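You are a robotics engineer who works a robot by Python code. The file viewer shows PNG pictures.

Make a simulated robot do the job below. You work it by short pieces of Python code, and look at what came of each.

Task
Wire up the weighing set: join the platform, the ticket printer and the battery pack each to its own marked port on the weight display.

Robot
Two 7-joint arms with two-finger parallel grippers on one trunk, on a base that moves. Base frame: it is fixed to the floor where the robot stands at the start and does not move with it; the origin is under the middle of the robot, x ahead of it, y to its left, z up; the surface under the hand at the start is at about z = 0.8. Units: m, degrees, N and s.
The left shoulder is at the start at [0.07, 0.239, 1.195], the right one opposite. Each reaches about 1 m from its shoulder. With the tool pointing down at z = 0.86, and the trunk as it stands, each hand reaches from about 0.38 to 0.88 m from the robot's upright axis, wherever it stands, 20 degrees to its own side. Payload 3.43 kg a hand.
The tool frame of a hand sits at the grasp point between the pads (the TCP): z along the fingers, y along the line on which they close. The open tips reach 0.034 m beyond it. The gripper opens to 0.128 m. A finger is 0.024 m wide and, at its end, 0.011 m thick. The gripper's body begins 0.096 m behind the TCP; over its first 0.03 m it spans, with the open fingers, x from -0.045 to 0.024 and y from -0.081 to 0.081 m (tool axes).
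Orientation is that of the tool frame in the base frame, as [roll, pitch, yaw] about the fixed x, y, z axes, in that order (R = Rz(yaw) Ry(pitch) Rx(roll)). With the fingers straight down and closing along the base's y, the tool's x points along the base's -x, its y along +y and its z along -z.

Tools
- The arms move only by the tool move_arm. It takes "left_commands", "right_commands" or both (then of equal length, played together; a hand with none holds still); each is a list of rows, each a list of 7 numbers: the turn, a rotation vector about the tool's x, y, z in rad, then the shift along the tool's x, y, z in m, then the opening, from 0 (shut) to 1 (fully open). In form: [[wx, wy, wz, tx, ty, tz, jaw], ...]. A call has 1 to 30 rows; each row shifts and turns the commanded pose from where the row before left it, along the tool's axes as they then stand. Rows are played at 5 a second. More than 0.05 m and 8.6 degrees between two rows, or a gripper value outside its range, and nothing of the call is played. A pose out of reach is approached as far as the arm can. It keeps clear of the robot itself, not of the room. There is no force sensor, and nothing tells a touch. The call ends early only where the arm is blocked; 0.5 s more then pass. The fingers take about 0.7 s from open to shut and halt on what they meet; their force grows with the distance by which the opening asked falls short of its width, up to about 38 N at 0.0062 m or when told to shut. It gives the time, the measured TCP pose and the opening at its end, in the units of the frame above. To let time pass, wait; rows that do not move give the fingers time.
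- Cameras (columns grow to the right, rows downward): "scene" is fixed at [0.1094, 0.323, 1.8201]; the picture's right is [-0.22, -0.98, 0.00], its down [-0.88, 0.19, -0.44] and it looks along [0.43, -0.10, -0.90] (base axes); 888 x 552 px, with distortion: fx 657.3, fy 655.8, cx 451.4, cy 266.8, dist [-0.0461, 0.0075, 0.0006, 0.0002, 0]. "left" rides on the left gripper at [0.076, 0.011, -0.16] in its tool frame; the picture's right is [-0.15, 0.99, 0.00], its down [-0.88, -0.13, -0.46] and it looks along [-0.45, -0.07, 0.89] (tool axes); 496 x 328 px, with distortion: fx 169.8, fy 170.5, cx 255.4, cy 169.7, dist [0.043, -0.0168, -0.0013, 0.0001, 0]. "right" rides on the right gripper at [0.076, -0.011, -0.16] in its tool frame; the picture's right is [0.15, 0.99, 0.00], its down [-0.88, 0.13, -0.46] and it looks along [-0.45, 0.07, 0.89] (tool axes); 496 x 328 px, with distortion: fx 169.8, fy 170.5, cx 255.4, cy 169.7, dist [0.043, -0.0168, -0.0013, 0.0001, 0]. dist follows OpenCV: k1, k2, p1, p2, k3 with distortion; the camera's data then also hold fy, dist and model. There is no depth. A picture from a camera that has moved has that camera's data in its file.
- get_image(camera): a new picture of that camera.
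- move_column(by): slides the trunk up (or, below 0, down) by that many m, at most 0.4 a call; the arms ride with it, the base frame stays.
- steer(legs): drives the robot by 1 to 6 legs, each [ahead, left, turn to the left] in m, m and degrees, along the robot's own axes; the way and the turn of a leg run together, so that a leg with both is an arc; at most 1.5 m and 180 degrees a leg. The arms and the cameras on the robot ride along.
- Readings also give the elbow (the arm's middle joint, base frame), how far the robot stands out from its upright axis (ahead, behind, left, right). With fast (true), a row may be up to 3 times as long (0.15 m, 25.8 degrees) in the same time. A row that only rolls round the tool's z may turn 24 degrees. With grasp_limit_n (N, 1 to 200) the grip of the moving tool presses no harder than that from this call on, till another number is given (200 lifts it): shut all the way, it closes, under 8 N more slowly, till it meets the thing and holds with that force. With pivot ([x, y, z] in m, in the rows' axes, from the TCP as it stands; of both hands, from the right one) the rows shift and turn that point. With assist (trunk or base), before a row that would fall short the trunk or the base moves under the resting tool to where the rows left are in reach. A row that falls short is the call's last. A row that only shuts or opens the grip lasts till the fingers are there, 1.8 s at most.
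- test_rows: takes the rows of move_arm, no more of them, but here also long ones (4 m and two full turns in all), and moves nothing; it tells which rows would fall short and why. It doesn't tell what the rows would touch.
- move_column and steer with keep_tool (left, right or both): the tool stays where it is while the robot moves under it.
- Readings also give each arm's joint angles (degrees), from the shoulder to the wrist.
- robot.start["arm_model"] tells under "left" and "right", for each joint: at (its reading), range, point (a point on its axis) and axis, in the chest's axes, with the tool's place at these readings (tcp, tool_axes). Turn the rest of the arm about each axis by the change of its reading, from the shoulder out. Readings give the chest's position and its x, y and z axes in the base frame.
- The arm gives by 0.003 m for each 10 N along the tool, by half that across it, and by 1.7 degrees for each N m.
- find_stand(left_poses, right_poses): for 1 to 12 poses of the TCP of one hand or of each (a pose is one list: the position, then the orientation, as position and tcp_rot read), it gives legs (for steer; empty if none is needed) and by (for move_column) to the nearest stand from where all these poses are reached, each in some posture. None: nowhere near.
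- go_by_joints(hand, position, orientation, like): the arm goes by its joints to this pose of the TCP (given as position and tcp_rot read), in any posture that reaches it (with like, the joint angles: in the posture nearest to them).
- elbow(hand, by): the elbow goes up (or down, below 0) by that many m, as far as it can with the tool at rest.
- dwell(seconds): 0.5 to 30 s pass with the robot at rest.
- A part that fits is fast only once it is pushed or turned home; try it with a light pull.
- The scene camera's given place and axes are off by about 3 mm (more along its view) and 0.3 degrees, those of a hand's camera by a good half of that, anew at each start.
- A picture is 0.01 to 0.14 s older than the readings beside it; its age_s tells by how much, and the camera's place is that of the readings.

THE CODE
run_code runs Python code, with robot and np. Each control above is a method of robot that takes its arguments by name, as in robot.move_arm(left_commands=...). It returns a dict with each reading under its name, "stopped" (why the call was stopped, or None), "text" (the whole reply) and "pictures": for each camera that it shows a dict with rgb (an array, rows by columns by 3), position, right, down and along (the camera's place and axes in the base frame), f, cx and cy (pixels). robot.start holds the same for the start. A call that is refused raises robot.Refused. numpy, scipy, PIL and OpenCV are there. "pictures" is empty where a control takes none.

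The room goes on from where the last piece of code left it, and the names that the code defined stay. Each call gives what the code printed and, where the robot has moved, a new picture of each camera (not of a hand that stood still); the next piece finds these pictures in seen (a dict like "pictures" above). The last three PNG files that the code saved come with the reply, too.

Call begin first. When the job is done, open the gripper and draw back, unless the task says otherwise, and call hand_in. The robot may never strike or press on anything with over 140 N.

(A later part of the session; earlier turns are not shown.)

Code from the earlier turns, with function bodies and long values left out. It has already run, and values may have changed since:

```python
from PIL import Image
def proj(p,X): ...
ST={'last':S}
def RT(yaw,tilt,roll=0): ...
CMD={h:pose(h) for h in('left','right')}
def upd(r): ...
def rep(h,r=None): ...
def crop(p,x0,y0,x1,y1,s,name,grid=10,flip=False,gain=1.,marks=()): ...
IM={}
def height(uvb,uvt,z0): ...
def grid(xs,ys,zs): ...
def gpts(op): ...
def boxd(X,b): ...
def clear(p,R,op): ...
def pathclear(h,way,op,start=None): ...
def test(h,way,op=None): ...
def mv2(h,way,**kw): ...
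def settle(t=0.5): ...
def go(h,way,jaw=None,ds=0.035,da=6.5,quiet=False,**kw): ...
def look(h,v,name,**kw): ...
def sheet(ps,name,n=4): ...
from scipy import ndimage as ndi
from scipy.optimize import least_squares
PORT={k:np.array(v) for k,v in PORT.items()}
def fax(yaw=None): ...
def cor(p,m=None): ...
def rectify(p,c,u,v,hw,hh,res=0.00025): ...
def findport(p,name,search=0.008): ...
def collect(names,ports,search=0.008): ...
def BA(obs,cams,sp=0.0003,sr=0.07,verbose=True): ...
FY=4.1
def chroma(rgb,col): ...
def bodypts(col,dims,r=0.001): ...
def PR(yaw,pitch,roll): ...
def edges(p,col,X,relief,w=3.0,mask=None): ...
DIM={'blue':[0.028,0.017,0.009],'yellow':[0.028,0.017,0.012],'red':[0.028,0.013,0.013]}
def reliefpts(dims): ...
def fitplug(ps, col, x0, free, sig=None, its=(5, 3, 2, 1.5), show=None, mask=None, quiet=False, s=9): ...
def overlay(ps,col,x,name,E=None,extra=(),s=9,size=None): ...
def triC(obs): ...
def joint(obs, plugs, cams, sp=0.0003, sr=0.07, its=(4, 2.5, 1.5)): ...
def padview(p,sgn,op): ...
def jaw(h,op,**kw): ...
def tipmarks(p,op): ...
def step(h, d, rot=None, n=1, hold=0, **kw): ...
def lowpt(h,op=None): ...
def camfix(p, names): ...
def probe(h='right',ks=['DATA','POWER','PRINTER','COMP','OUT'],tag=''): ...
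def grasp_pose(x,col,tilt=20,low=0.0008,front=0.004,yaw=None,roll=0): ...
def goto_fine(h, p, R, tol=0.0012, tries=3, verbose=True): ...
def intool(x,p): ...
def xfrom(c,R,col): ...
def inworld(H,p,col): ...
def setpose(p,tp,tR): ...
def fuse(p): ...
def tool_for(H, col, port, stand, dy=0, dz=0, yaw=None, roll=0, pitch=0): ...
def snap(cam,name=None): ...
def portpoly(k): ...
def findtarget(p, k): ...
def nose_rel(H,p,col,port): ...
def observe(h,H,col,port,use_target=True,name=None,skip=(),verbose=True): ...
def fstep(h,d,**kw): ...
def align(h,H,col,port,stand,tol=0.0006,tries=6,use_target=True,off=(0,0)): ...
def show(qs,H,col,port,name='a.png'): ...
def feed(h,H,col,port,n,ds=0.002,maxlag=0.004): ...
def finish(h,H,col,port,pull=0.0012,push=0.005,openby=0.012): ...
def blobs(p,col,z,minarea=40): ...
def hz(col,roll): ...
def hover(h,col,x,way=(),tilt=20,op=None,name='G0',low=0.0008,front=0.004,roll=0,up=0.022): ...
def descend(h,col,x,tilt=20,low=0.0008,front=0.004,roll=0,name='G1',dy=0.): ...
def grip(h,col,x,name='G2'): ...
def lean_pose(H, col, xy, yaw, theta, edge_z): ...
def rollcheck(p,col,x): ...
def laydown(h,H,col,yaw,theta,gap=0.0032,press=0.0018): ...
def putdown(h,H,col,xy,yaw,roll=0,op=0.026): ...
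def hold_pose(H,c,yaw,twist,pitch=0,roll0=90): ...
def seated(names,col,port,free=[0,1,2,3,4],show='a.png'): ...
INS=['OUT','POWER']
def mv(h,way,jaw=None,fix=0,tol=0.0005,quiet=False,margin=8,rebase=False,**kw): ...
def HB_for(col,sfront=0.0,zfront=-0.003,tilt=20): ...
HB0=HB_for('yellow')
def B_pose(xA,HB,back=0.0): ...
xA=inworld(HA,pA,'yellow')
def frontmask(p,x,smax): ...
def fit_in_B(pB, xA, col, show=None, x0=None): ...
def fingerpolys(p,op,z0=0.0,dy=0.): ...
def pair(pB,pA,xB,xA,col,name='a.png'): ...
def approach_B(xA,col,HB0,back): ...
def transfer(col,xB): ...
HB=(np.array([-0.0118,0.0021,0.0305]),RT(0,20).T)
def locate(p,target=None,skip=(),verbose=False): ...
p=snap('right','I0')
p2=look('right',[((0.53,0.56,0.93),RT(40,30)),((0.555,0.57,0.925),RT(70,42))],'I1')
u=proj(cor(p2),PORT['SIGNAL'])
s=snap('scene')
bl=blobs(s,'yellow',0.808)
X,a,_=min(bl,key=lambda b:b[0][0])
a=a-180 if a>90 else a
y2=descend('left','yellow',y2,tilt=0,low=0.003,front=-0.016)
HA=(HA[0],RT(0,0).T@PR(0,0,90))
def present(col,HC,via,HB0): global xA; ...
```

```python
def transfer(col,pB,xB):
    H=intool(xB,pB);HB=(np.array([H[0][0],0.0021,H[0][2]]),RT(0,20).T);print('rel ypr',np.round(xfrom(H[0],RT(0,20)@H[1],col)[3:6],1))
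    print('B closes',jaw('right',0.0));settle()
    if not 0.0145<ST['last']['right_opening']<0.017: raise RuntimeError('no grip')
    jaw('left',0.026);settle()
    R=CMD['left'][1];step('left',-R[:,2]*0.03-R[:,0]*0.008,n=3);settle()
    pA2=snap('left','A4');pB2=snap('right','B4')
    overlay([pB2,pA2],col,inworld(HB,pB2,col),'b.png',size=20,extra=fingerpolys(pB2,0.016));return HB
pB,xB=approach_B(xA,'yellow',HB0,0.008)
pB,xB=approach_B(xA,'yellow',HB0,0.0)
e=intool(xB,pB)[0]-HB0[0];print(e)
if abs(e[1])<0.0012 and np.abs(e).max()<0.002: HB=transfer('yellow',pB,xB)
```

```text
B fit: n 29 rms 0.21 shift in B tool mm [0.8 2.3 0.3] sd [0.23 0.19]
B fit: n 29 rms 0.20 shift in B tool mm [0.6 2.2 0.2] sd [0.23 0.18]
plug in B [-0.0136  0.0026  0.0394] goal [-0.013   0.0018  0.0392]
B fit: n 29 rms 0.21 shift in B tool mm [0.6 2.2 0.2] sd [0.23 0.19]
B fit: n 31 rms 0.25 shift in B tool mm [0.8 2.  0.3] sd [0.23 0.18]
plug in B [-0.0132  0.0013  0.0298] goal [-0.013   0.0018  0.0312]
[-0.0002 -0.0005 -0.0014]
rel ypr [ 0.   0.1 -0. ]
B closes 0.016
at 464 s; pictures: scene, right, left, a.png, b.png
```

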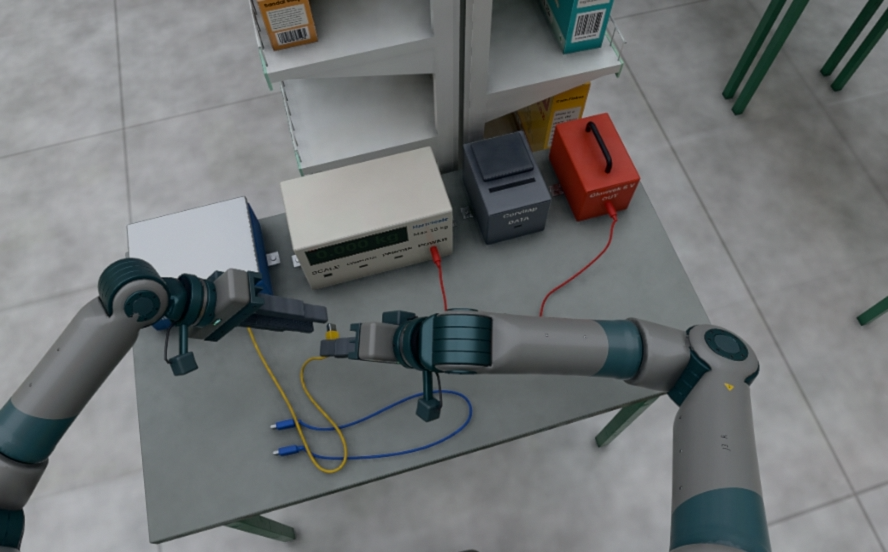

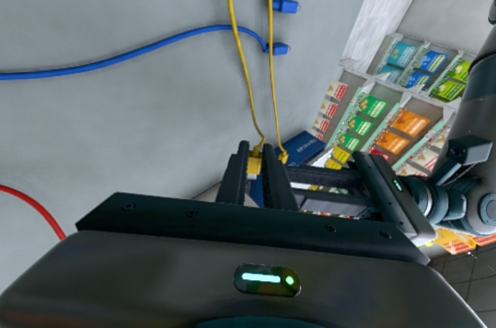

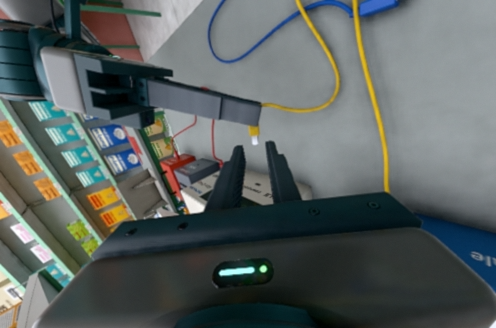

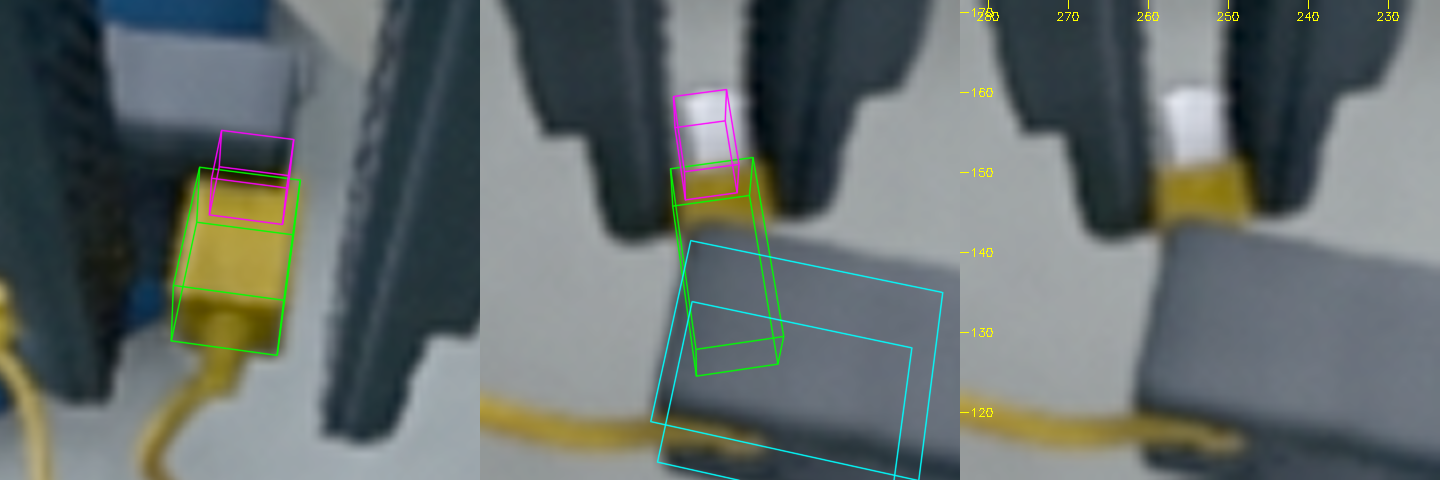

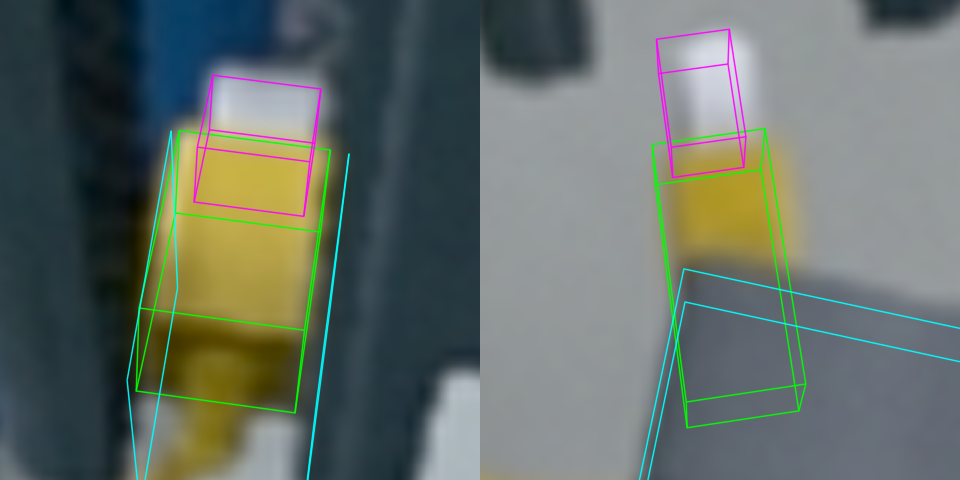

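```python
def deepen(HB,dthin):
    c=cor(setpose(IM['B4'],np.zeros(3),np.eye(3)));v=c['position']-HB[0];v/=np.linalg.norm(v)
    return (HB[0]+v*dthin/(v@HB[1][:,2]),HB[1])
def sideview(HB,col,name='b.png'):
    pB2,pA2=IM['B4'],IM['A4']
    overlay([pB2,pA2],col,inworld(HB,pB2,col),name,size=20,extra=fingerpolys(pB2,0.016))
HB=deepen(HB,0.0019);print(HB[0]);sideview(HB,'yellow')
mv2('left',[((0.47,0.62,0.98),RT(0,5,-30)),((0.45,0.78,1.0),RT(0,20))])
t,R=tool_for(HB,'yellow','SCALE',0.018)
way=[hold_pose(HB,(0.52,0.43,0.875),2,15,roll0=0),(t,R)]
r=test('right',way);assert 'every row' in r['text']
mv2('right',way,ds=0.02);settle()
d,x,q0=observe('right',HB,'yellow','SCALE')
d,x,q1=align('right',HB,'yellow','SCALE',0.0035,use_target=False,off=(0.0006,-0.0007),tol=0.0005)
show([q0,q1],HB,'yellow','SCALE')
```

```text
[-0.0121  0.002   0.0273]
left t 467.1 p [0.4507 0.7809 0.9996] ytr [ 0. 20. -0.] open 0.0261 err mm [ 0.7  0.9 -0.4] q [65.3, 70.5, -55.0, 123.6, 74.1, -91.0, 48.8] elb [0.1346, 1.0134, 1.1419] stopped None
   clear [(71.7, 'body-plat'), (92.3, 'fing-disp'), (93.3, 'fing-table')]
2 every row is in reach [(30.7, 'fing-table'), (41.7, 'fing-disp'), (59.5, 'body-disp')]
right t 469.3 p [0.5438 0.4248 0.8682] ytr [ 4.03 19.9   0.09] open 0.016 err mm [-3.1  0.7  1.4] q [74.0, 11.0, -84.4, 94.4, 54.9, -89.1, 77.5] elb [0.3826, 0.0887, 1.0792] stopped None
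   clear [(30.7, 'fing-table'), (41.7, 'fing-disp'), (59.5, 'body-disp')]
  locate [('SCALE', [0.0, 0.04]), ('COMP', [-0.01, -0.01]), ('PRINTER', [0.06, -0.01])] shift [0.59 0.52 0.55] [ 0.01 -0.02  0.01]
nose (in,left,up) mm [-19.75   0.93   0.37] plug ypr [4.03 0.13 0.06] hand-cmd [-1.7  1.   0.5] open 0.016
nose (in,left,up) mm [-19.79   0.89   0.24] plug ypr [4.05 0.13 0.04] hand-cmd [-1.7  0.9  0.3] open 0.016
nose (in,left,up) mm [-2.59  0.31 -1.1 ] plug ypr [4.1 0.1 0.1] hand-cmd [-0.8  0.5 -0.3] open 0.016
at 471 s; pictures: scene, right, left, b.png, a.png
```

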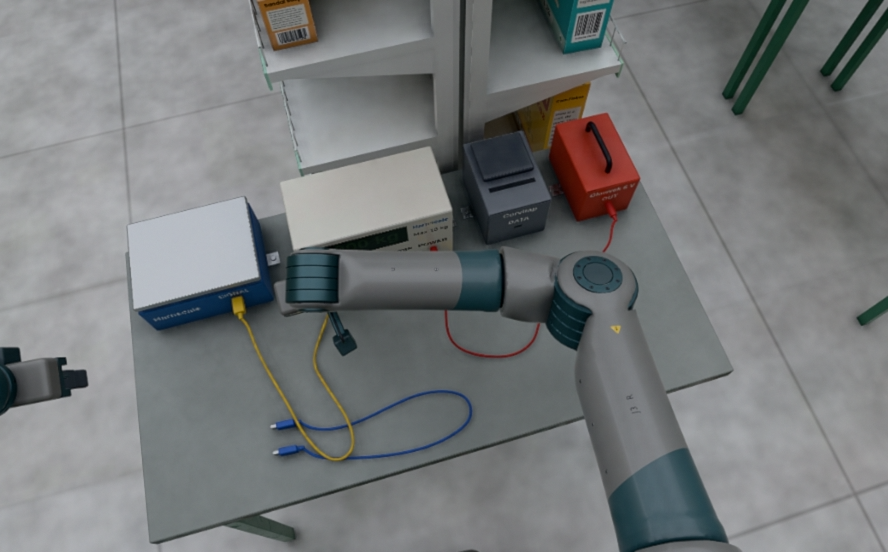

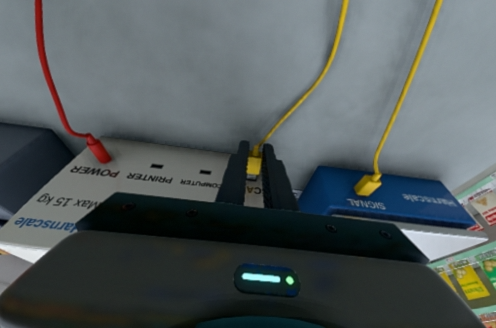

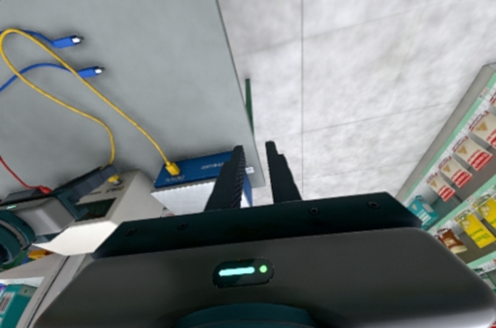

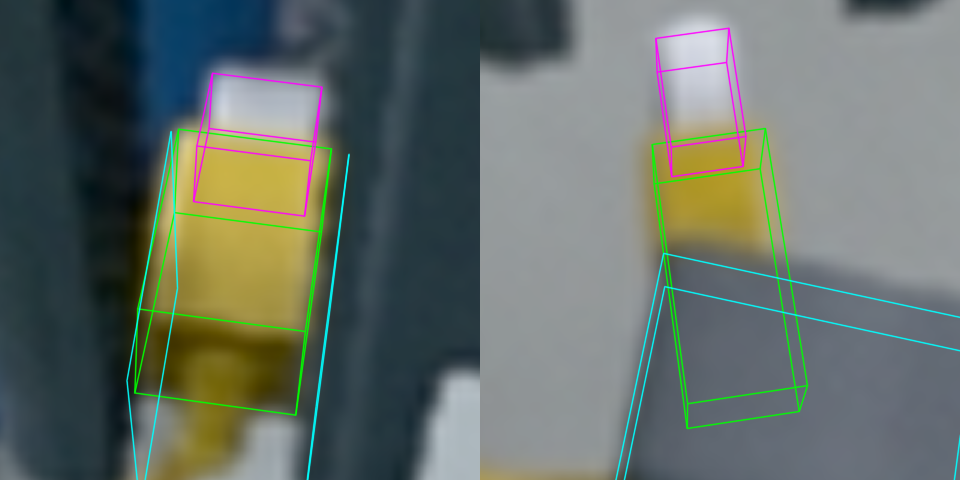

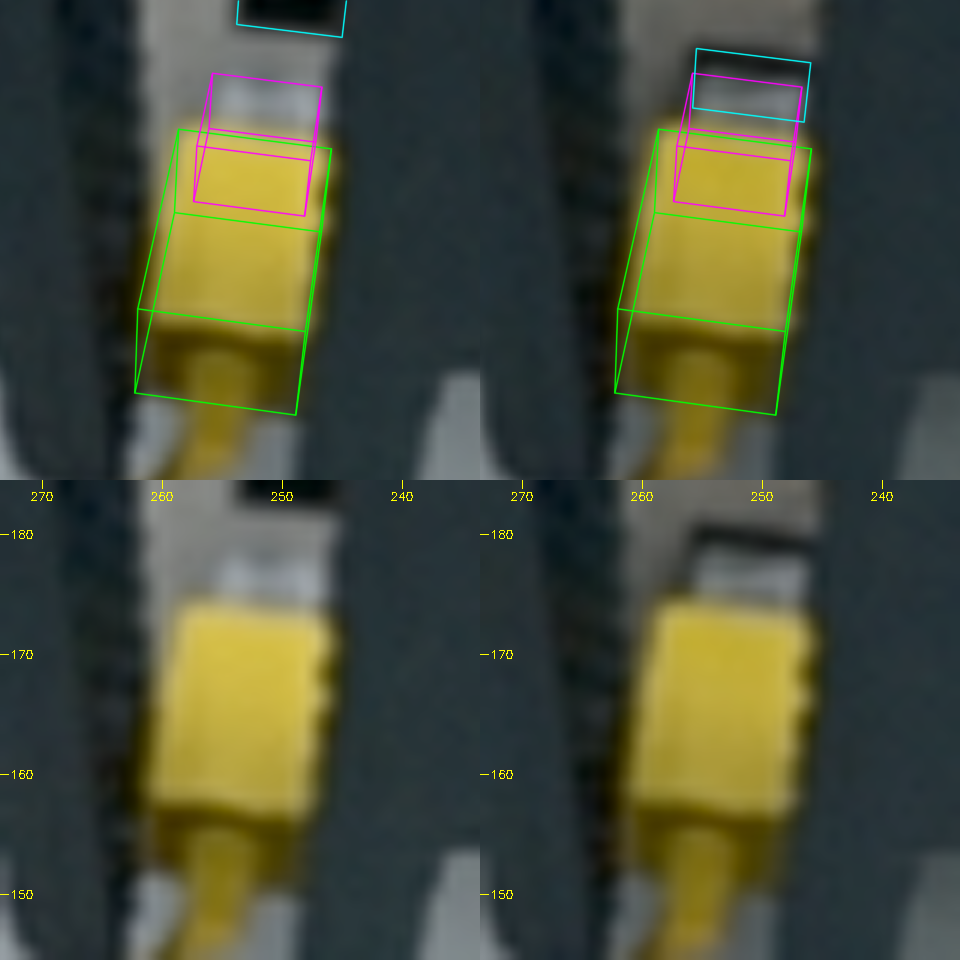

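```python
fstep('right',[0,0.0004,0.0003],hold=1)
qs=feed('right',HB,'yellow','SCALE',5,maxlag=0.0042)
if (CMD['right'][0]-qs[-1]['tp'])@fax()[0]<0.0042: qs+=feed('right',HB,'yellow','SCALE',7,maxlag=0.0068)
show([qs[1],qs[3],qs[-2],qs[-1]] if len(qs)>3 else qs,HB,'yellow','SCALE')
```

```text
nose (in,left,up) mm [ 0.1   0.14 -0.82] plug ypr [4.06 0.21 0.05] hand-cmd [-0.1 -0.  -0.2] open 0.016
nose (in,left,up) mm [ 0.45  0.48 -0.47] plug ypr [4.15 0.11 0.1 ] hand-cmd [-1.8  0.2  0. ] open 0.016
nose (in,left,up) mm [ 2.72  0.66 -0.34] plug ypr [3.98 0.07 0.02] hand-cmd [-1.6  0.6  0.1] open 0.016
nose (in,left,up) mm [ 3.93  0.77 -0.45] plug ypr [3.99 0.3  0.  ] hand-cmd [-2.3  0.7  0.2] open 0.016
nose (in,left,up) mm [ 4.66  0.98 -0.21] plug ypr [ 3.9   0.39 -0.05] hand-cmd [-3.5  1.   0.5] open 0.016
nose (in,left,up) mm [ 5.52  0.98 -0.34] plug ypr [ 3.94  0.73 -0.08] hand-cmd [-4.5  1.   0.7] open 0.016
nose (in,left,up) mm [ 8.14  0.98 -0.21] plug ypr [ 3.89  0.66 -0.17] hand-cmd [-3.9  1.   0.7] open 0.016
nose (in,left,up) mm [ 9.96  0.97 -0.14] plug ypr [ 3.93  0.71 -0.08] hand-cmd [-4.1  0.9  0.8] open 0.016
nose (in,left,up) mm [9.77 1.09 0.05] plug ypr [ 4.07  1.09 -0.05] hand-cmd [-6.1  0.9  1.3] open 0.016
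nose (in,left,up) mm [9.66 1.14 0.13] plug ypr [ 4.06  1.35 -0.14] hand-cmd [-8.1  1.   1.6] open 0.016
lagging
at 479 s; pictures: scene, right, a.png
```

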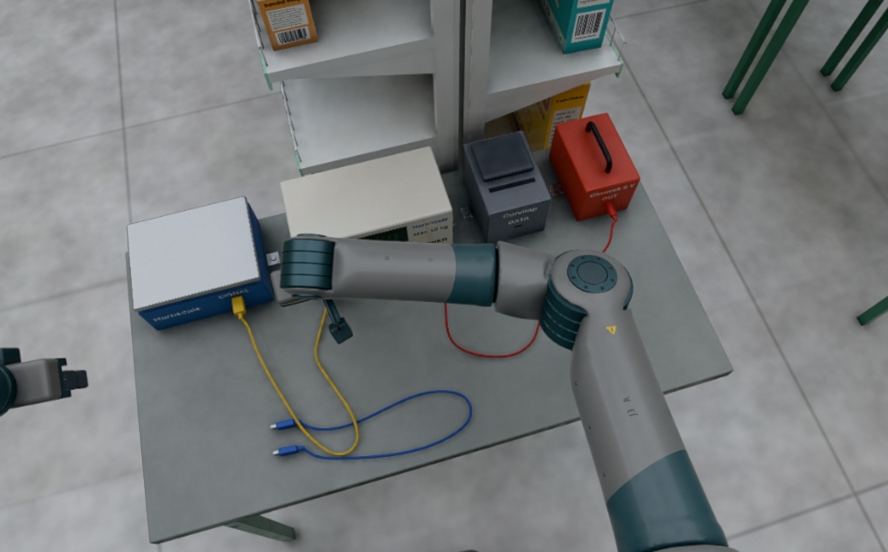

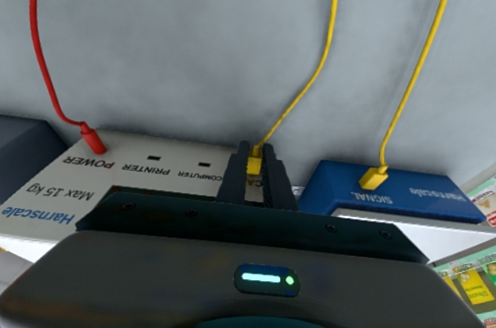

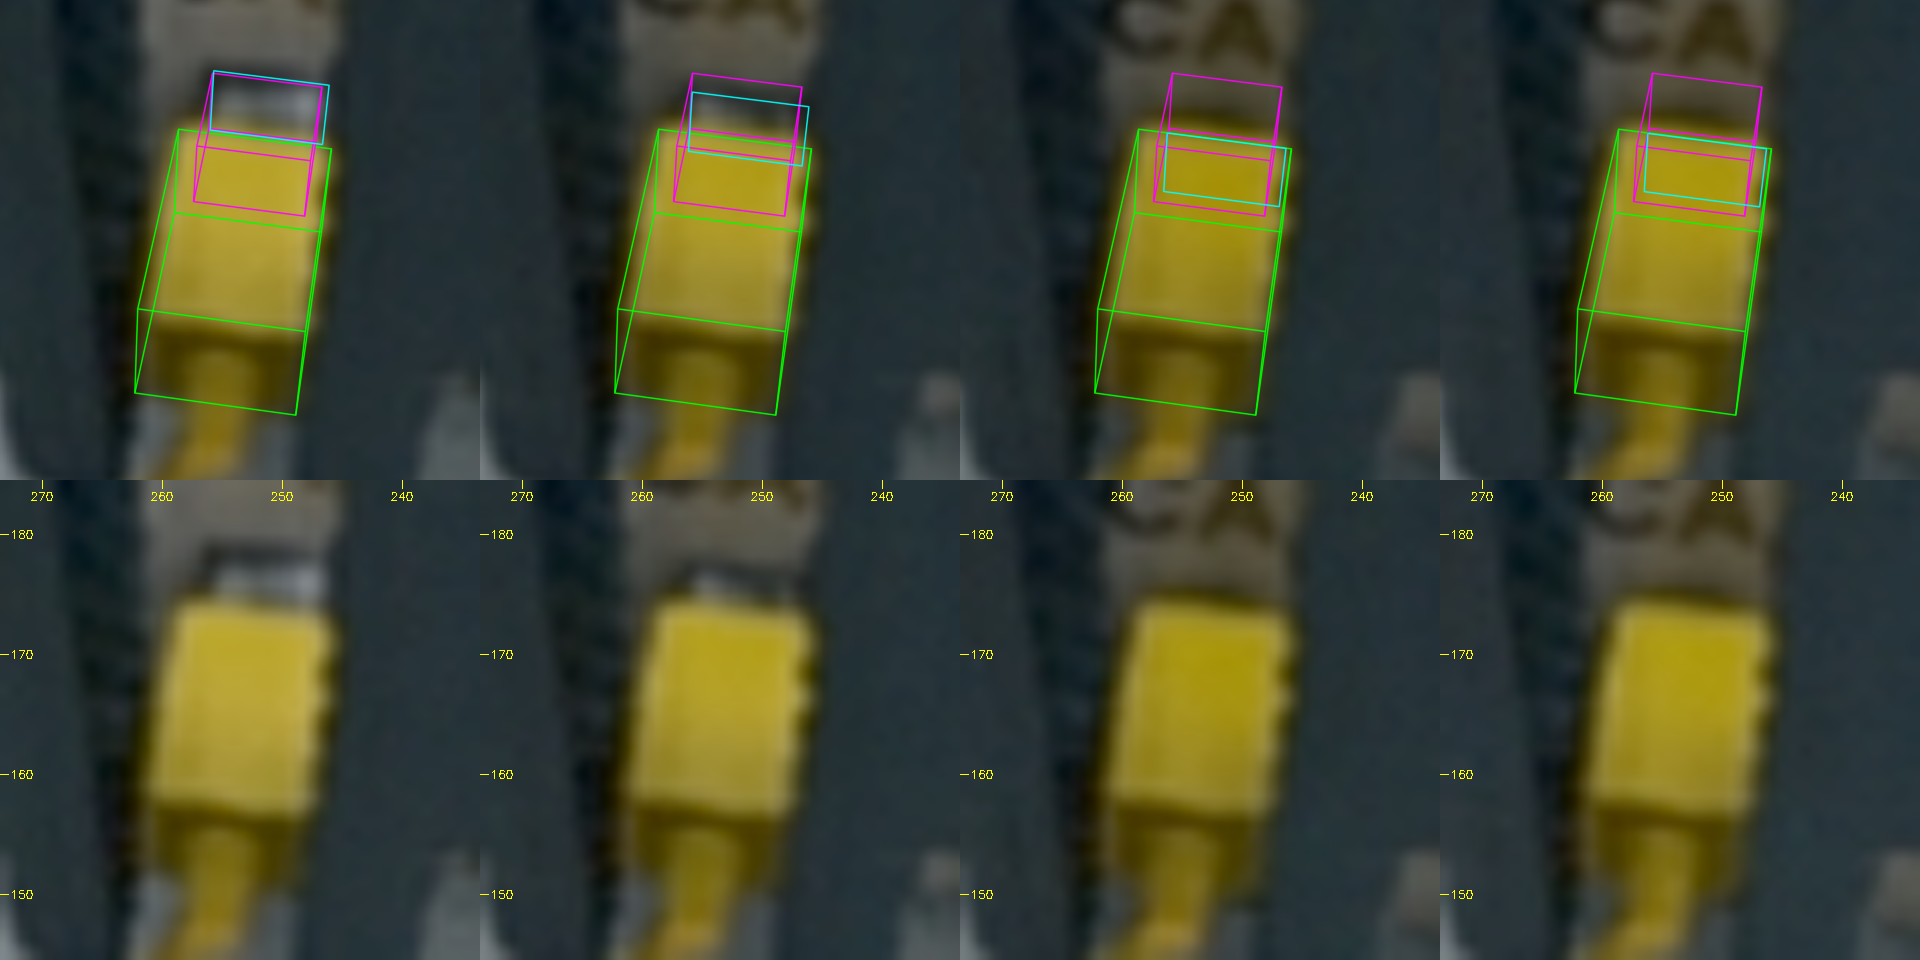

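```python
fstep('right',[0,0.0008,0.0008],hold=1)
finish('right',HB,'yellow','SCALE',push=0.0065)
INS.append('SCALE')
p=snap('right','I0')
fstep('right',[-0.004,0,0.018],n=2);fstep('right',[-0.025,0,0.03],n=2)
p2=look('right',[((0.52,0.42,0.93),RT(35,35)),((0.55,0.42,0.92),RT(55,45))],'I1')
p3=look('right',[((0.515,0.42,0.915),RT(80,50))],'I2');u=proj(cor(p3),PORT['SCALE'])
crop(p3,int(u[0])-30,int(u[1])-40,int(u[0])+50,int(u[1])+20,12,'b.png',flip=True,gain=1.4)
seated(['I0','I1','I2'],'yellow','SCALE');
```

```text
nose (in,left,up) mm [9.65 1.18 0.16] plug ypr [ 4.05  1.42 -0.16] hand-cmd [-8.1  0.3  0.9] open 0.016
relaxed
nose (in,left,up) mm [ 9.86  1.03 -0.04] plug ypr [ 4.02  0.4  -0.1 ] hand-cmd [-0.7  0.1 -0.1] open 0.016
pulled
nose (in,left,up) mm [10.03  0.87 -0.46] plug ypr [ 4.    0.11 -0.08] hand-cmd [ 1.1 -0.  -0.8] open 0.016
pushed
nose (in,left,up) mm [ 9.88  1.09 -0.04] plug ypr [ 3.83  1.09 -0.21] hand-cmd [-6.4  0.4  0.4] open 0.016
relaxed
nose (in,left,up) mm [10.05  0.92 -0.19] plug ypr [ 3.92  0.5  -0.1 ] hand-cmd [-1.   0.1 -0.2] open 0.016
right t 489.5 p [0.5488 0.4222 0.9201] ytr [55.1 44.9 -0. ] open 0.0275 err mm [-1.2  2.2  0.1] q [74.3, 28.6, -85.5, 107.4, 55.0, -50.4, 30.1] elb [0.3464, -0.0366, 1.0905] stopped None
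right t 491.3 p [0.5156 0.4197 0.9126] ytr [79.98 50.    0.06] open 0.0275 err mm [ 0.6 -0.3 -2.4] q [75.3, 32.3, -89.0, 102.5, 88.6, -36.9, -16.2] elb [0.3344, -0.0636, 1.0992] stopped None
yellow c [0.5964 0.43   0.8448] ypr [ 4.1 -4.2  0. ] dims [26. 16. 12.] n [60, 57, 67] rms 0.19 sd [0.12 0.09 0.1  0.44 0.53]
Traceback (most recent call last):
  File "code83", line 10, in <module>
    seated(['I0','I1','I2'],'yellow','SCALE');
    ~~~~~~^^^^^^^^^^^^^^^^^^^^^^^^^^^^^^^^^^^
  File "code65", line 7, in seated
    print(port,'body front (in,left,up) mm',np.round(np.array([d@f,d@l,d@u])*1e3,2),'yaw',round(x[3]-FY,1),'pitch',round(x[4],1));return x
                                                                       ~^~
ValueError: matmul: Input operand 1 has a mismatch in its core dimension 0, with gufunc signature (n?,k),(k,m?)->(n?,m?) (size 2 is different from 3)
at 491 s; pictures: scene, right, b.png, a.png
```

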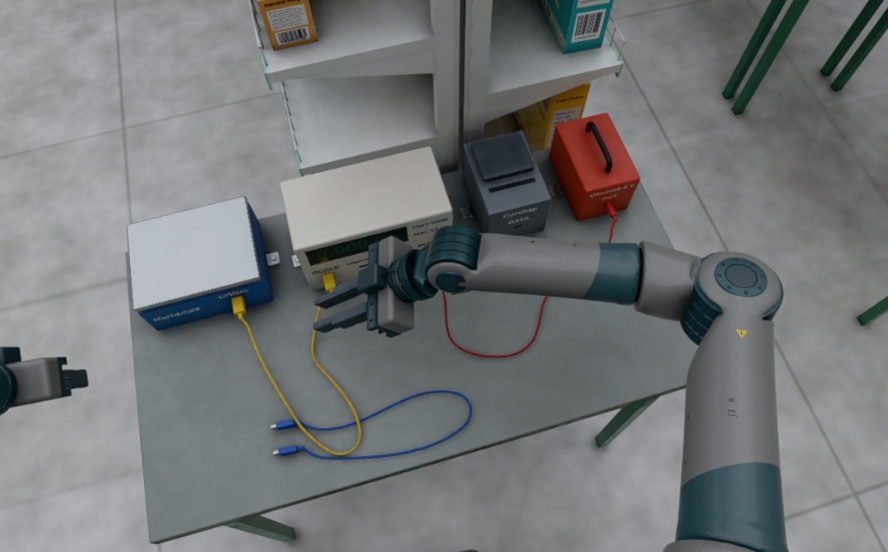

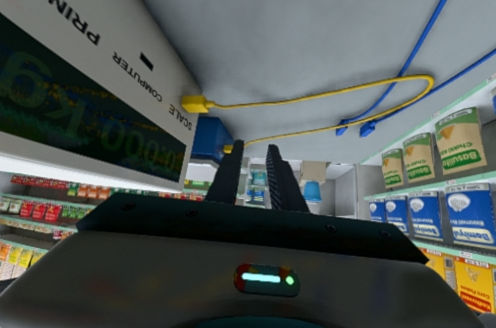

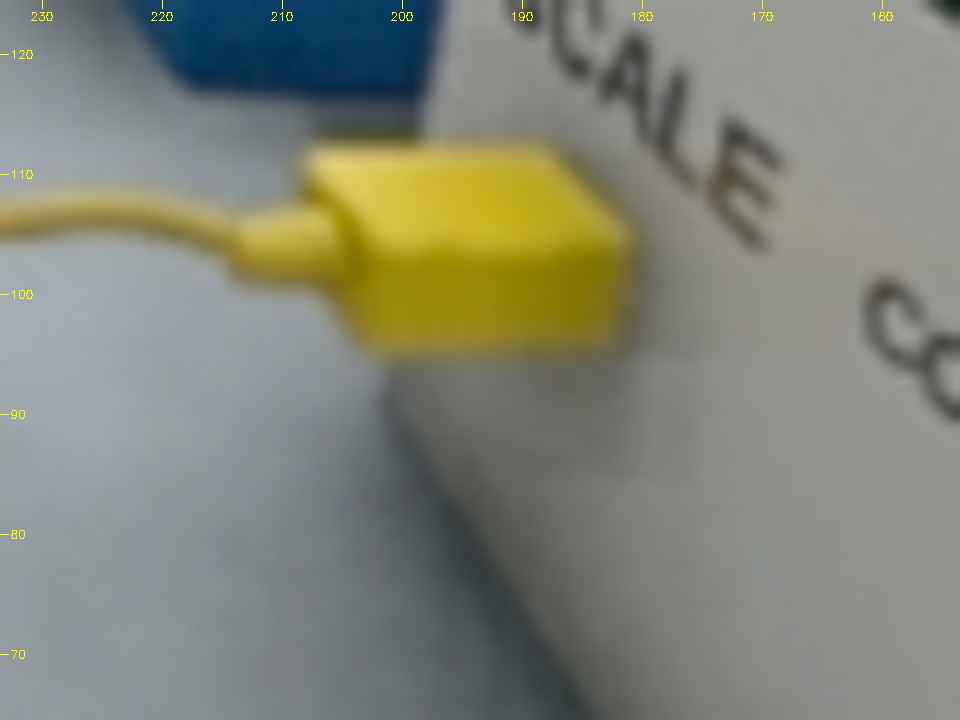

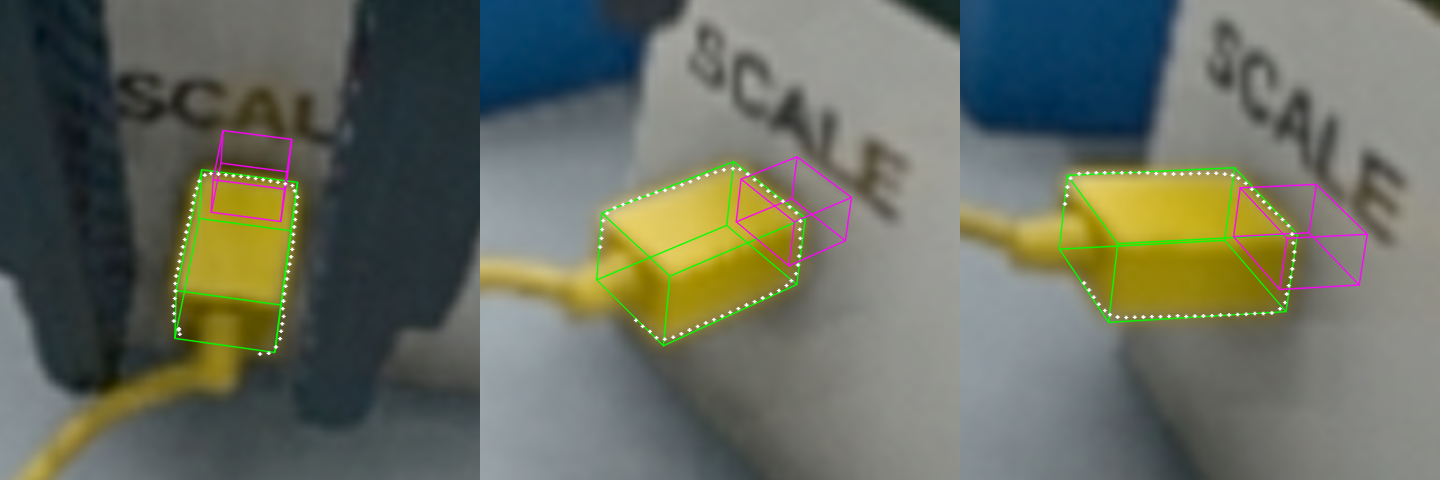

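```python
def seated(names,col,port,free=[0,1,2,3,4],show='a.png'):
    f,l,u=fax();qs=[locate(IM[n],None) for n in names]
    c=PORT[port]-f*DIM[col][0]/2
    x=fitplug(qs,col,[*c,FY,0,0],free,show=show,its=(4,3,2,1.5));R=PR(*x[3:6]);d=x[:3]+R[:,0]*DIM[col][0]/2-PORT[port]
    print(port,'body front (in,left,up) mm',np.round(np.array([d@f,d@l,d@u])*1e3,2),'yaw',round(x[3]-FY,1),'pitch',round(x[4],1));return x
seated(['I0','I1','I2'],'yellow','SCALE',show=None)
mv2('right',[((0.49,0.36,0.97),RT(45,30)),((0.47,0.20,1.0),RT(5,20,15))])
r=upd(robot.steer(legs=[[0,-0.17,0]]));print(r['robot x, y, heading'],r['stopped']);settle()
for h in('left','right'):
    p=snap(h);CMD[h]=(p['tp'],p['tR']);rep(h)
s=snap('scene');print(blobs(s,'blue',0.808));crop(s,255,385,385,475,9,'a.png');
```

```text
yellow c [0.5964 0.43   0.8448] ypr [ 4.1 -4.2  0. ] dims [26. 16. 12.] n [60, 57, 67] rms 0.19 sd [0.12 0.09 0.1  0.44 0.53]
SCALE body front (in,left,up) mm [-1.04  0.37  0.51] yaw -0.0 pitch -4.2
right t 494.7 p [0.4708 0.1993 0.9971] ytr [ 5.18 20.13 15.16] open 0.0275 err mm [ 0.8 -0.7 -2.9] q [88.9, 51.7, -85.6, 124.9, 77.6, -72.3, 72.4] elb [0.2621, -0.1788, 1.1938] stopped None
   clear [(43.1, 'body-disp'), (64.9, 'fing-disp'), (85.0, 'fing-table')]
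[-0.098, 0.2096, -0.1] None
left t 497.1 p [0.4501 0.6155 1.0008] ytr [ 0.33 19.9   0.09] open 0.0261 err mm [-0.6 -0.5  0.8] q [66.6, 70.7, -56.6, 123.5, 74.3, -90.5, 48.9] elb [0.1356, 0.8463, 1.1467] stopped None
right t 497.1 p [0.4709 0.0334 0.9977] ytr [ 5.44 20.12 15.07] open 0.0275 err mm [-0.1  0.4 -0.3] q [89.0, 51.7, -85.6, 125.0, 77.6, -72.3, 72.4] elb [0.2607, -0.3461, 1.1915] stopped None
[(array([0.3892, 0.532 , 0.808 ]), np.float64(89.64811024041788), 122), (array([0.3487, 0.5304, 0.808 ]), np.float64(87.37932804983241), 145)]
at 497 s; pictures: scene, right, left, a.png
```

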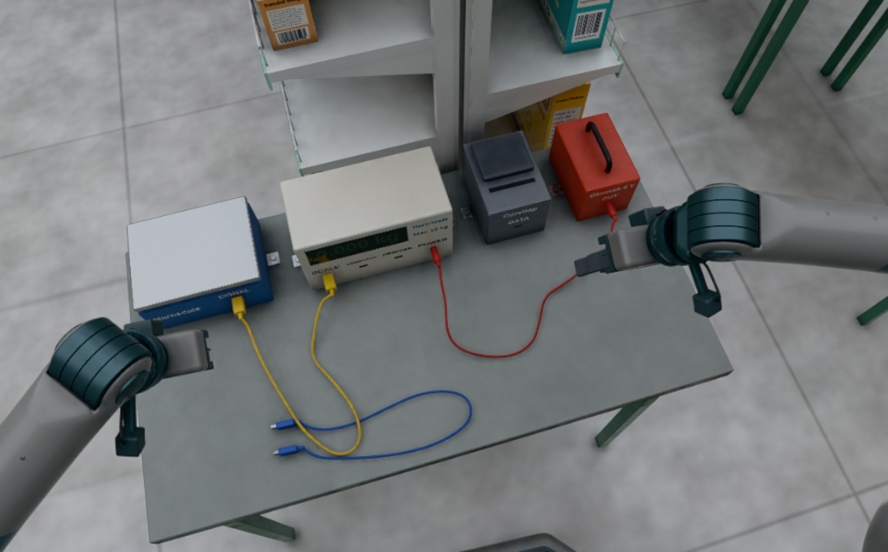

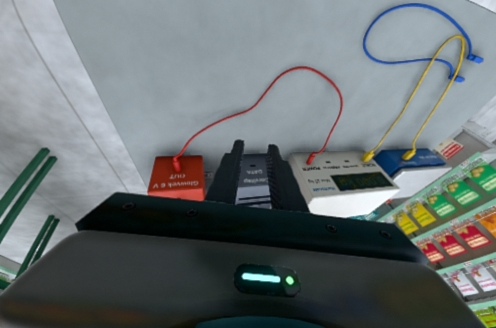

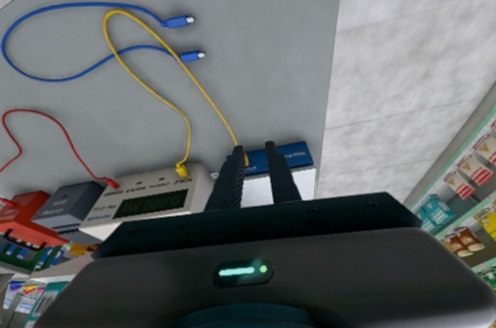

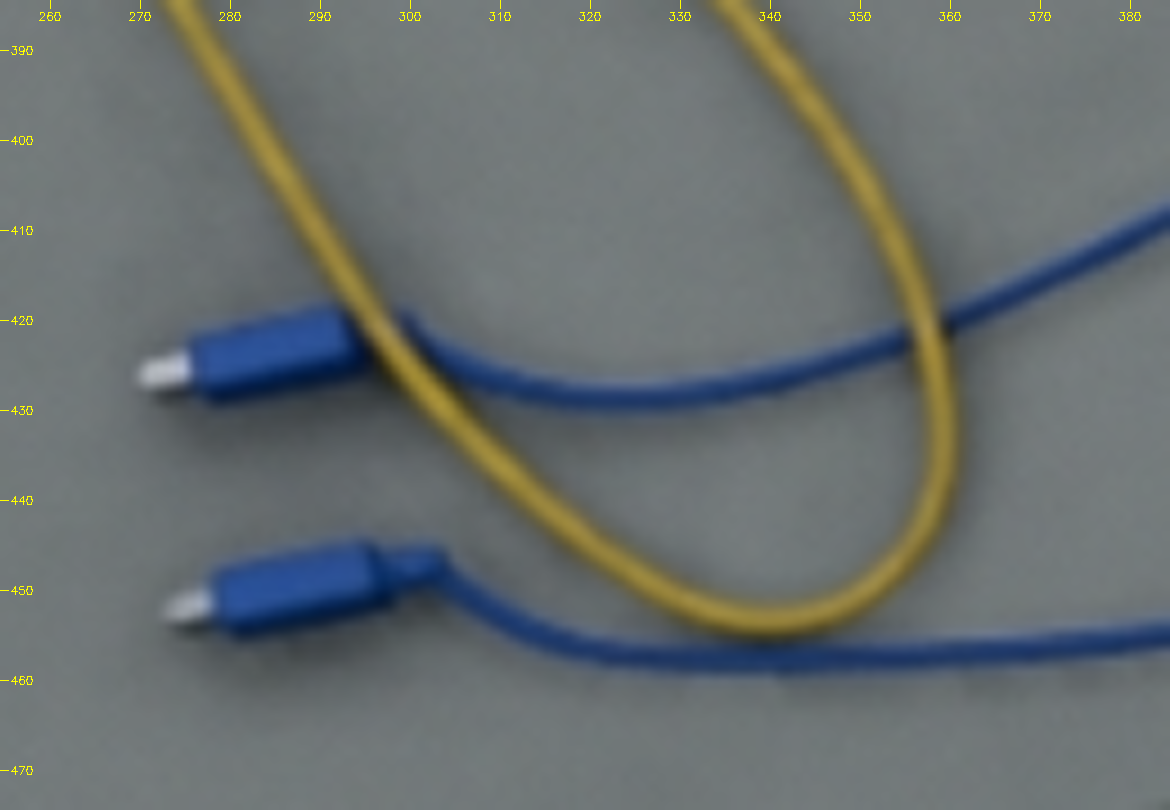

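```python
b2=hover('left','blue',[0.3483,0.5308,0,88.5,0,90],way=[((0.40,0.58,0.97),RT(50,8))],tilt=0,op=0.024,low=0.003,front=-0.017,up=0.022)
b2=fitplug([IM['G0']],'blue',b2[:6],[0,1,3])
b2=descend('left','blue',b2,tilt=0,low=0.003,front=-0.017,dy=-0.0006)
```

```text
5 every row is in reach [(3.0, 'fing-table'), (133.0, 'body-table'), (149.3, 'fing-plat')]
left t 502.9 p [0.3466 0.5465 0.8591] ytr [88.6  0.  -0.1] open 0.0237 err mm [-2.2 -3.3  0.1] q [54.9, 64.4, -65.0, 129.1, 74.1, -93.4, 149.5] elb [0.1515, 0.8247, 1.0859] stopped None
blue c [0.3463 0.5305 0.808 ] ypr [89.2  0.  90. ] dims [28. 16.  9.] n [56] rms 0.18 sd [0.08 0.21 0.35]
blue c [0.3463 0.5305 0.808 ] ypr [89.5  0.  90. ] dims [28. 16.  9.] n [56] rms 0.17 sd [0.08 0.21 0.48]
[(3.0, 'fing-table'), (133.0, 'body-table'), (169.6, 'body-plat')]
blue c [0.3473 0.5311 0.808 ] ypr [90.8  0.  90. ] dims [28. 16.  9.] n [61] rms 0.22 sd [0.07 0.19 0.32]
low 0.8018 in tool [0.0179 0.0012 0.0279] [89.21 -0.11  0.01]
at 505 s; pictures: scene, left, a.png
```

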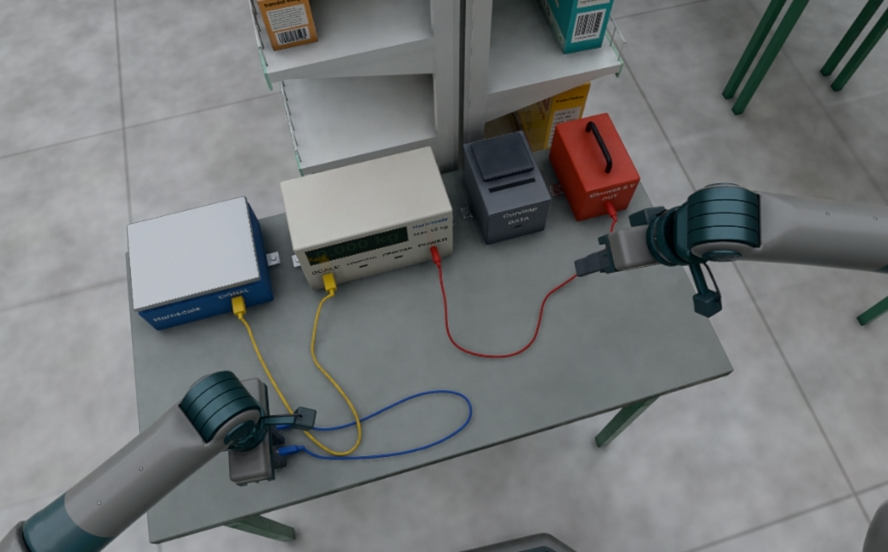

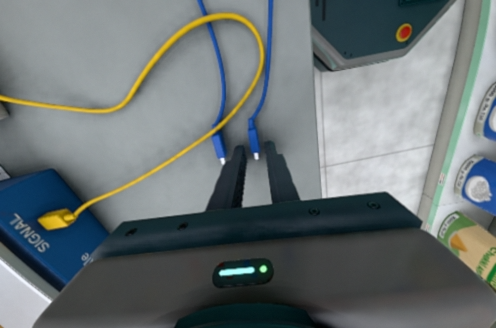

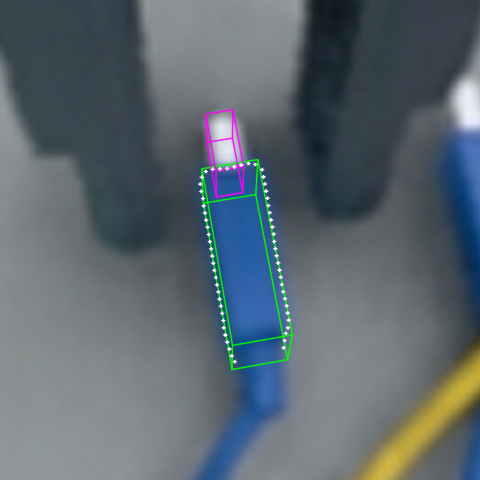

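```python
HA=grip('left','blue',b2);HA=(HA[0],RT(0,0).T@PR(0,0,90))
mv2('right',[((0.47,-0.07,0.99),RT(0,20,30))])
HB0=HB_for('blue',0.001,-0.0025)
via=[hold_pose(HA,(0.345,0.51,0.88),85,0),hold_pose(HA,(0.37,0.38,0.96),55,-10),hold_pose(HA,(0.42,0.25,0.95),20,-30)]
pB,xB=present('blue',np.array([0.48,0.19,0.895]),via,HB0)
```

```text
opening 0.0089
blue c [0.3488 0.5311 0.808 ] ypr [89.7  0.  90. ] dims [28. 16.  9.] n [62] rms 0.3 sd [0.08 0.19]
in tool [0.0181 0.0003 0.0274]
right t 507.5 p [ 0.4699 -0.0687  0.9901] ytr [ 0.14 20.16 29.81] open 0.0275 err mm [-0.1  1.3  0.1] q [80.9, 70.0, -80.9, 121.0, 89.5, -56.6, 55.6] elb [0.1476, -0.4208, 1.1734] stopped None
   clear [(146.3, 'fing-table'), (148.7, 'fing-bat'), (156.7, 'fing-pr')]
4 every row is in reach [(23.8, 'fing-table'), (72.6, 'body-disp'), (101.2, 'wrist-disp')]
left t 515.5 p [0.4956 0.2053 0.9132] ytr [  0.2  -0.  -45.1] open 0.0089 err mm [-2.5 -3.9 -1.4] q [57.6, 30.6, -60.5, 101.9, 86.7, -66.1, 58.8] elb [0.3044, 0.6449, 1.0051] stopped None
3 every row is in reach [(66.7, 'fing-table'), (108.7, 'body-table'), (148.8, 'fing-disp')]
right t 521.4 p [0.4371 0.1325 0.9432] ytr [ 0.15 19.94 44.83] open 0.0296 err mm [-1.4 -1.5 -0.6] q [70.1, 51.7, -82.4, 129.7, 60.5, -45.1, 91.1] elb [0.2472, -0.3464, 1.1035] stopped None
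B fit: n 25 rms 0.30 shift in B tool mm [-3.1  2.3 -1.2] sd [0.34 0.24]
B fit: n 29 rms 0.41 shift in B tool mm [-3.5  2.  -1.4] sd [0.36 0.25]
plug in B [-0.0143  0.0028  0.0503] goal [-0.0119  0.0018  0.0513]
at 522 s; pictures: scene, right, left, a.png
```

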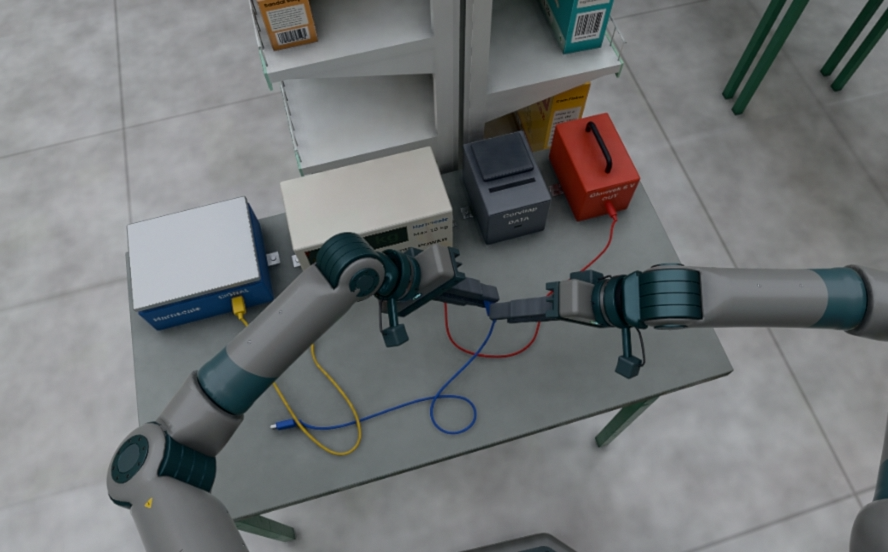

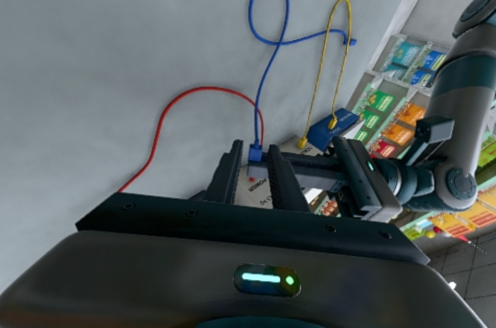

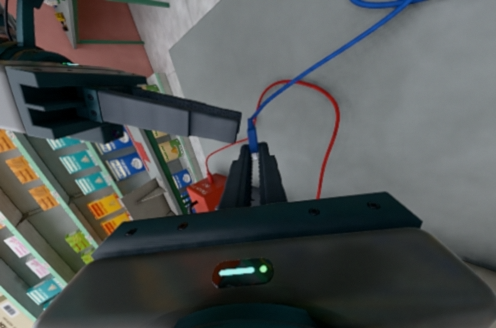

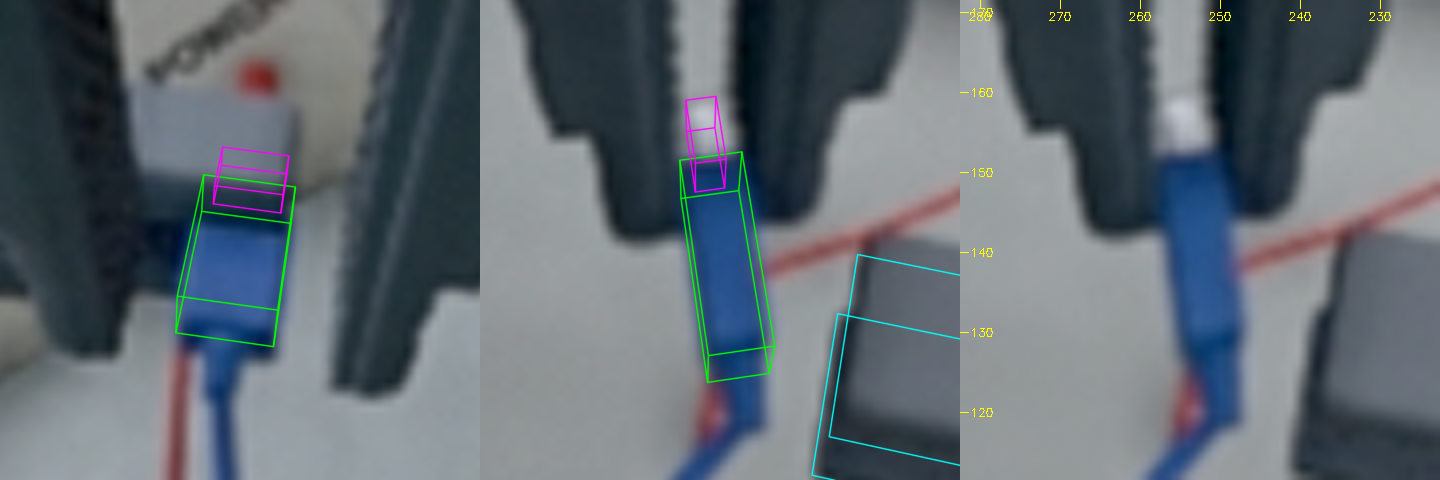

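```python
def toppts(dims):
    L,W,T=dims;r=0.0004;return grid([-L/2+r,L/2-r],[-W/2+r*.5,W/2-r*.5],[T/2-r])
def fit_in_B(pB,xA,col,show=None,x0=None,smax=0.003,full=False):
    c=cor(pB);v=xA[:3]-c['position'];v/=np.linalg.norm(v);e1=np.cross(v,[0,0,1.]);e1/=np.linalg.norm(e1);e2=np.cross(v,e1)
    x=(xA if x0 is None else x0).copy();W=lambda x,Q:x[:3]+Q@PR(*x[3:6]).T
    for w in(3,2,1.5,1.5):
        E=edges(c,col,W(x,toppts(x[6:])),W(x,reliefpts(x[6:])*[1,.5,.3]),w,None if full else frontmask(pB,x,smax))
        def res(d):
            y=x.copy();y[:3]+=(d[0]*e1+d[1]*e2)*1e-3
            return np.r_[((E[:,:2]*E[:,2:]).sum(1)-(E[:,2:]@proj(c,W(y,toppts(y[6:]))).T).max(1))/0.4,d/5]
        s=least_squares(res,np.zeros(2),loss='soft_l1',jac=lambda d:np.array([(res(d+0.05*e)-res(d-0.05*e))/0.1 for e in np.eye(2)]).T);x[:3]+=(s.x[0]*e1+s.x[1]*e2)*1e-3
    print('B fit: n',len(E),'rms %.2f'%(s.fun[:-2].std()*.4),'shift in B tool mm',np.round(pB['tR'].T@(x[:3]-xA[:3])*1e3,1),'sd',np.round(np.sqrt(np.diag(np.linalg.inv(s.jac.T@s.jac))),2))
    if show: overlay([pB],col,x,show,[E],size=20)
    return x
xB=fit_in_B(IM['B1'],xA,'blue',show='b.png');print(intool(xB,IM['B1'])[0],HB0[0])
```

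```text
B fit: n 23 rms 0.65 shift in B tool mm [3.1 1.9 1.1] sd [0.41 0.28]
[-0.0077  0.0027  0.0528] [-0.0119  0.0018  0.0313]
at 522 s; pictures: b.png
```

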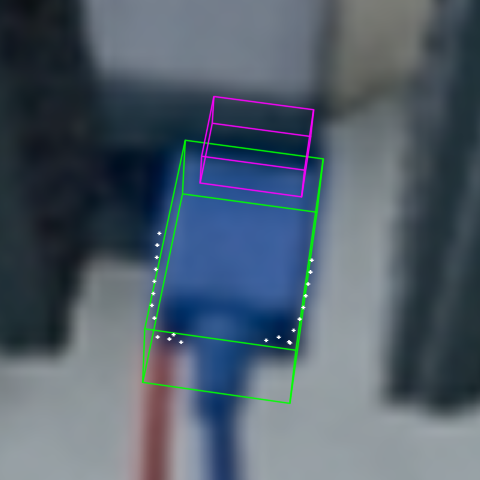

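```python
def fit_in_B(pB,xA,col,show=None,x0=None):
    c=cor(pB);v=xA[:3]-c['position'];v/=np.linalg.norm(v);x=(xA if x0 is None else x0).copy();R=PR(*x[3:6]);L,W,T=x[6:]
    Wd=lambda x,Q:x[:3]+Q@R.T
    def slide(d): return d-v*(d@v)
    for it in range(3):
        E=edges(c,col,Wd(x,bodypts(col,x[6:])),Wd(x,reliefpts(x[6:])),3,frontmask(pB,x,0.003))
        a=proj(c,x[:3]);b=(proj(c,x[:3]+R[:,1]*0.001)-a);side=np.abs(E[:,2:]@b/np.linalg.norm(b))>0.85;E=E[side]
        rs=(E[:,:2]*E[:,2:]).sum(1)-(E[:,2:]@proj(c,Wd(x,bodypts(col,x[6:]))).T).max(1);g=E[:,2:]@b
        dy=(np.median(rs[g>0]/g[g>0])+np.median(rs[g<0]/g[g<0]))/2;x[:3]+=slide(R[:,1]*dy*1e-3)
        im,A,B,uv=rectify(c,x[:3]+R[:,2]*(T/2-0.0003)-R[:,0]*(L/2-0.0003),R[:,0],R[:,1],0.009,0.0065)
        g=im.astype(float)@np.array([.3,.59,.11]);prof=g[np.abs(B[:,0])>0.0042].mean(0);dp=ndi.gaussian_filter1d(prof,3,order=1)
        j=np.argmax(dp[8:-8])+8;w=np.clip(dp[j-8:j+9]-dp[j]*.5,0,None);ds=(w*A[0,j-8:j+9]).sum()/w.sum();x[:3]+=slide(R[:,0]*ds)
    print('B fit: n',len(E),'last',round(dy,2),round(ds*1e3,2),'shift in B tool mm',np.round(pB['tR'].T@(x[:3]-xA[:3])*1e3,1))
    if show: overlay([pB],col,x,show,[E],size=20)
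    return x
xB=fit_in_B(IM['B1'],xA,'blue',show='b.png');print(intool(xB,IM['B1'])[0],HB0[0])
pB,xB=approach_B(xA,'blue',HB0,0.009)
```

```text
B fit: n 24 last 0.03 -0.01 shift in B tool mm [-0.6  1.9 -0.3]
[-0.0113  0.0027  0.0513] [-0.0119  0.0018  0.0313]
B fit: n 24 last 0.03 0.0 shift in B tool mm [-0.6  2.  -0.3]
B fit: n 25 last -0.0 0.0 shift in B tool mm [-0.3  1.9 -0.2]
plug in B [-0.0113  0.0006  0.0402] goal [-0.0119  0.0018  0.0403]
at 523 s; pictures: scene, right, b.png, a.png
```

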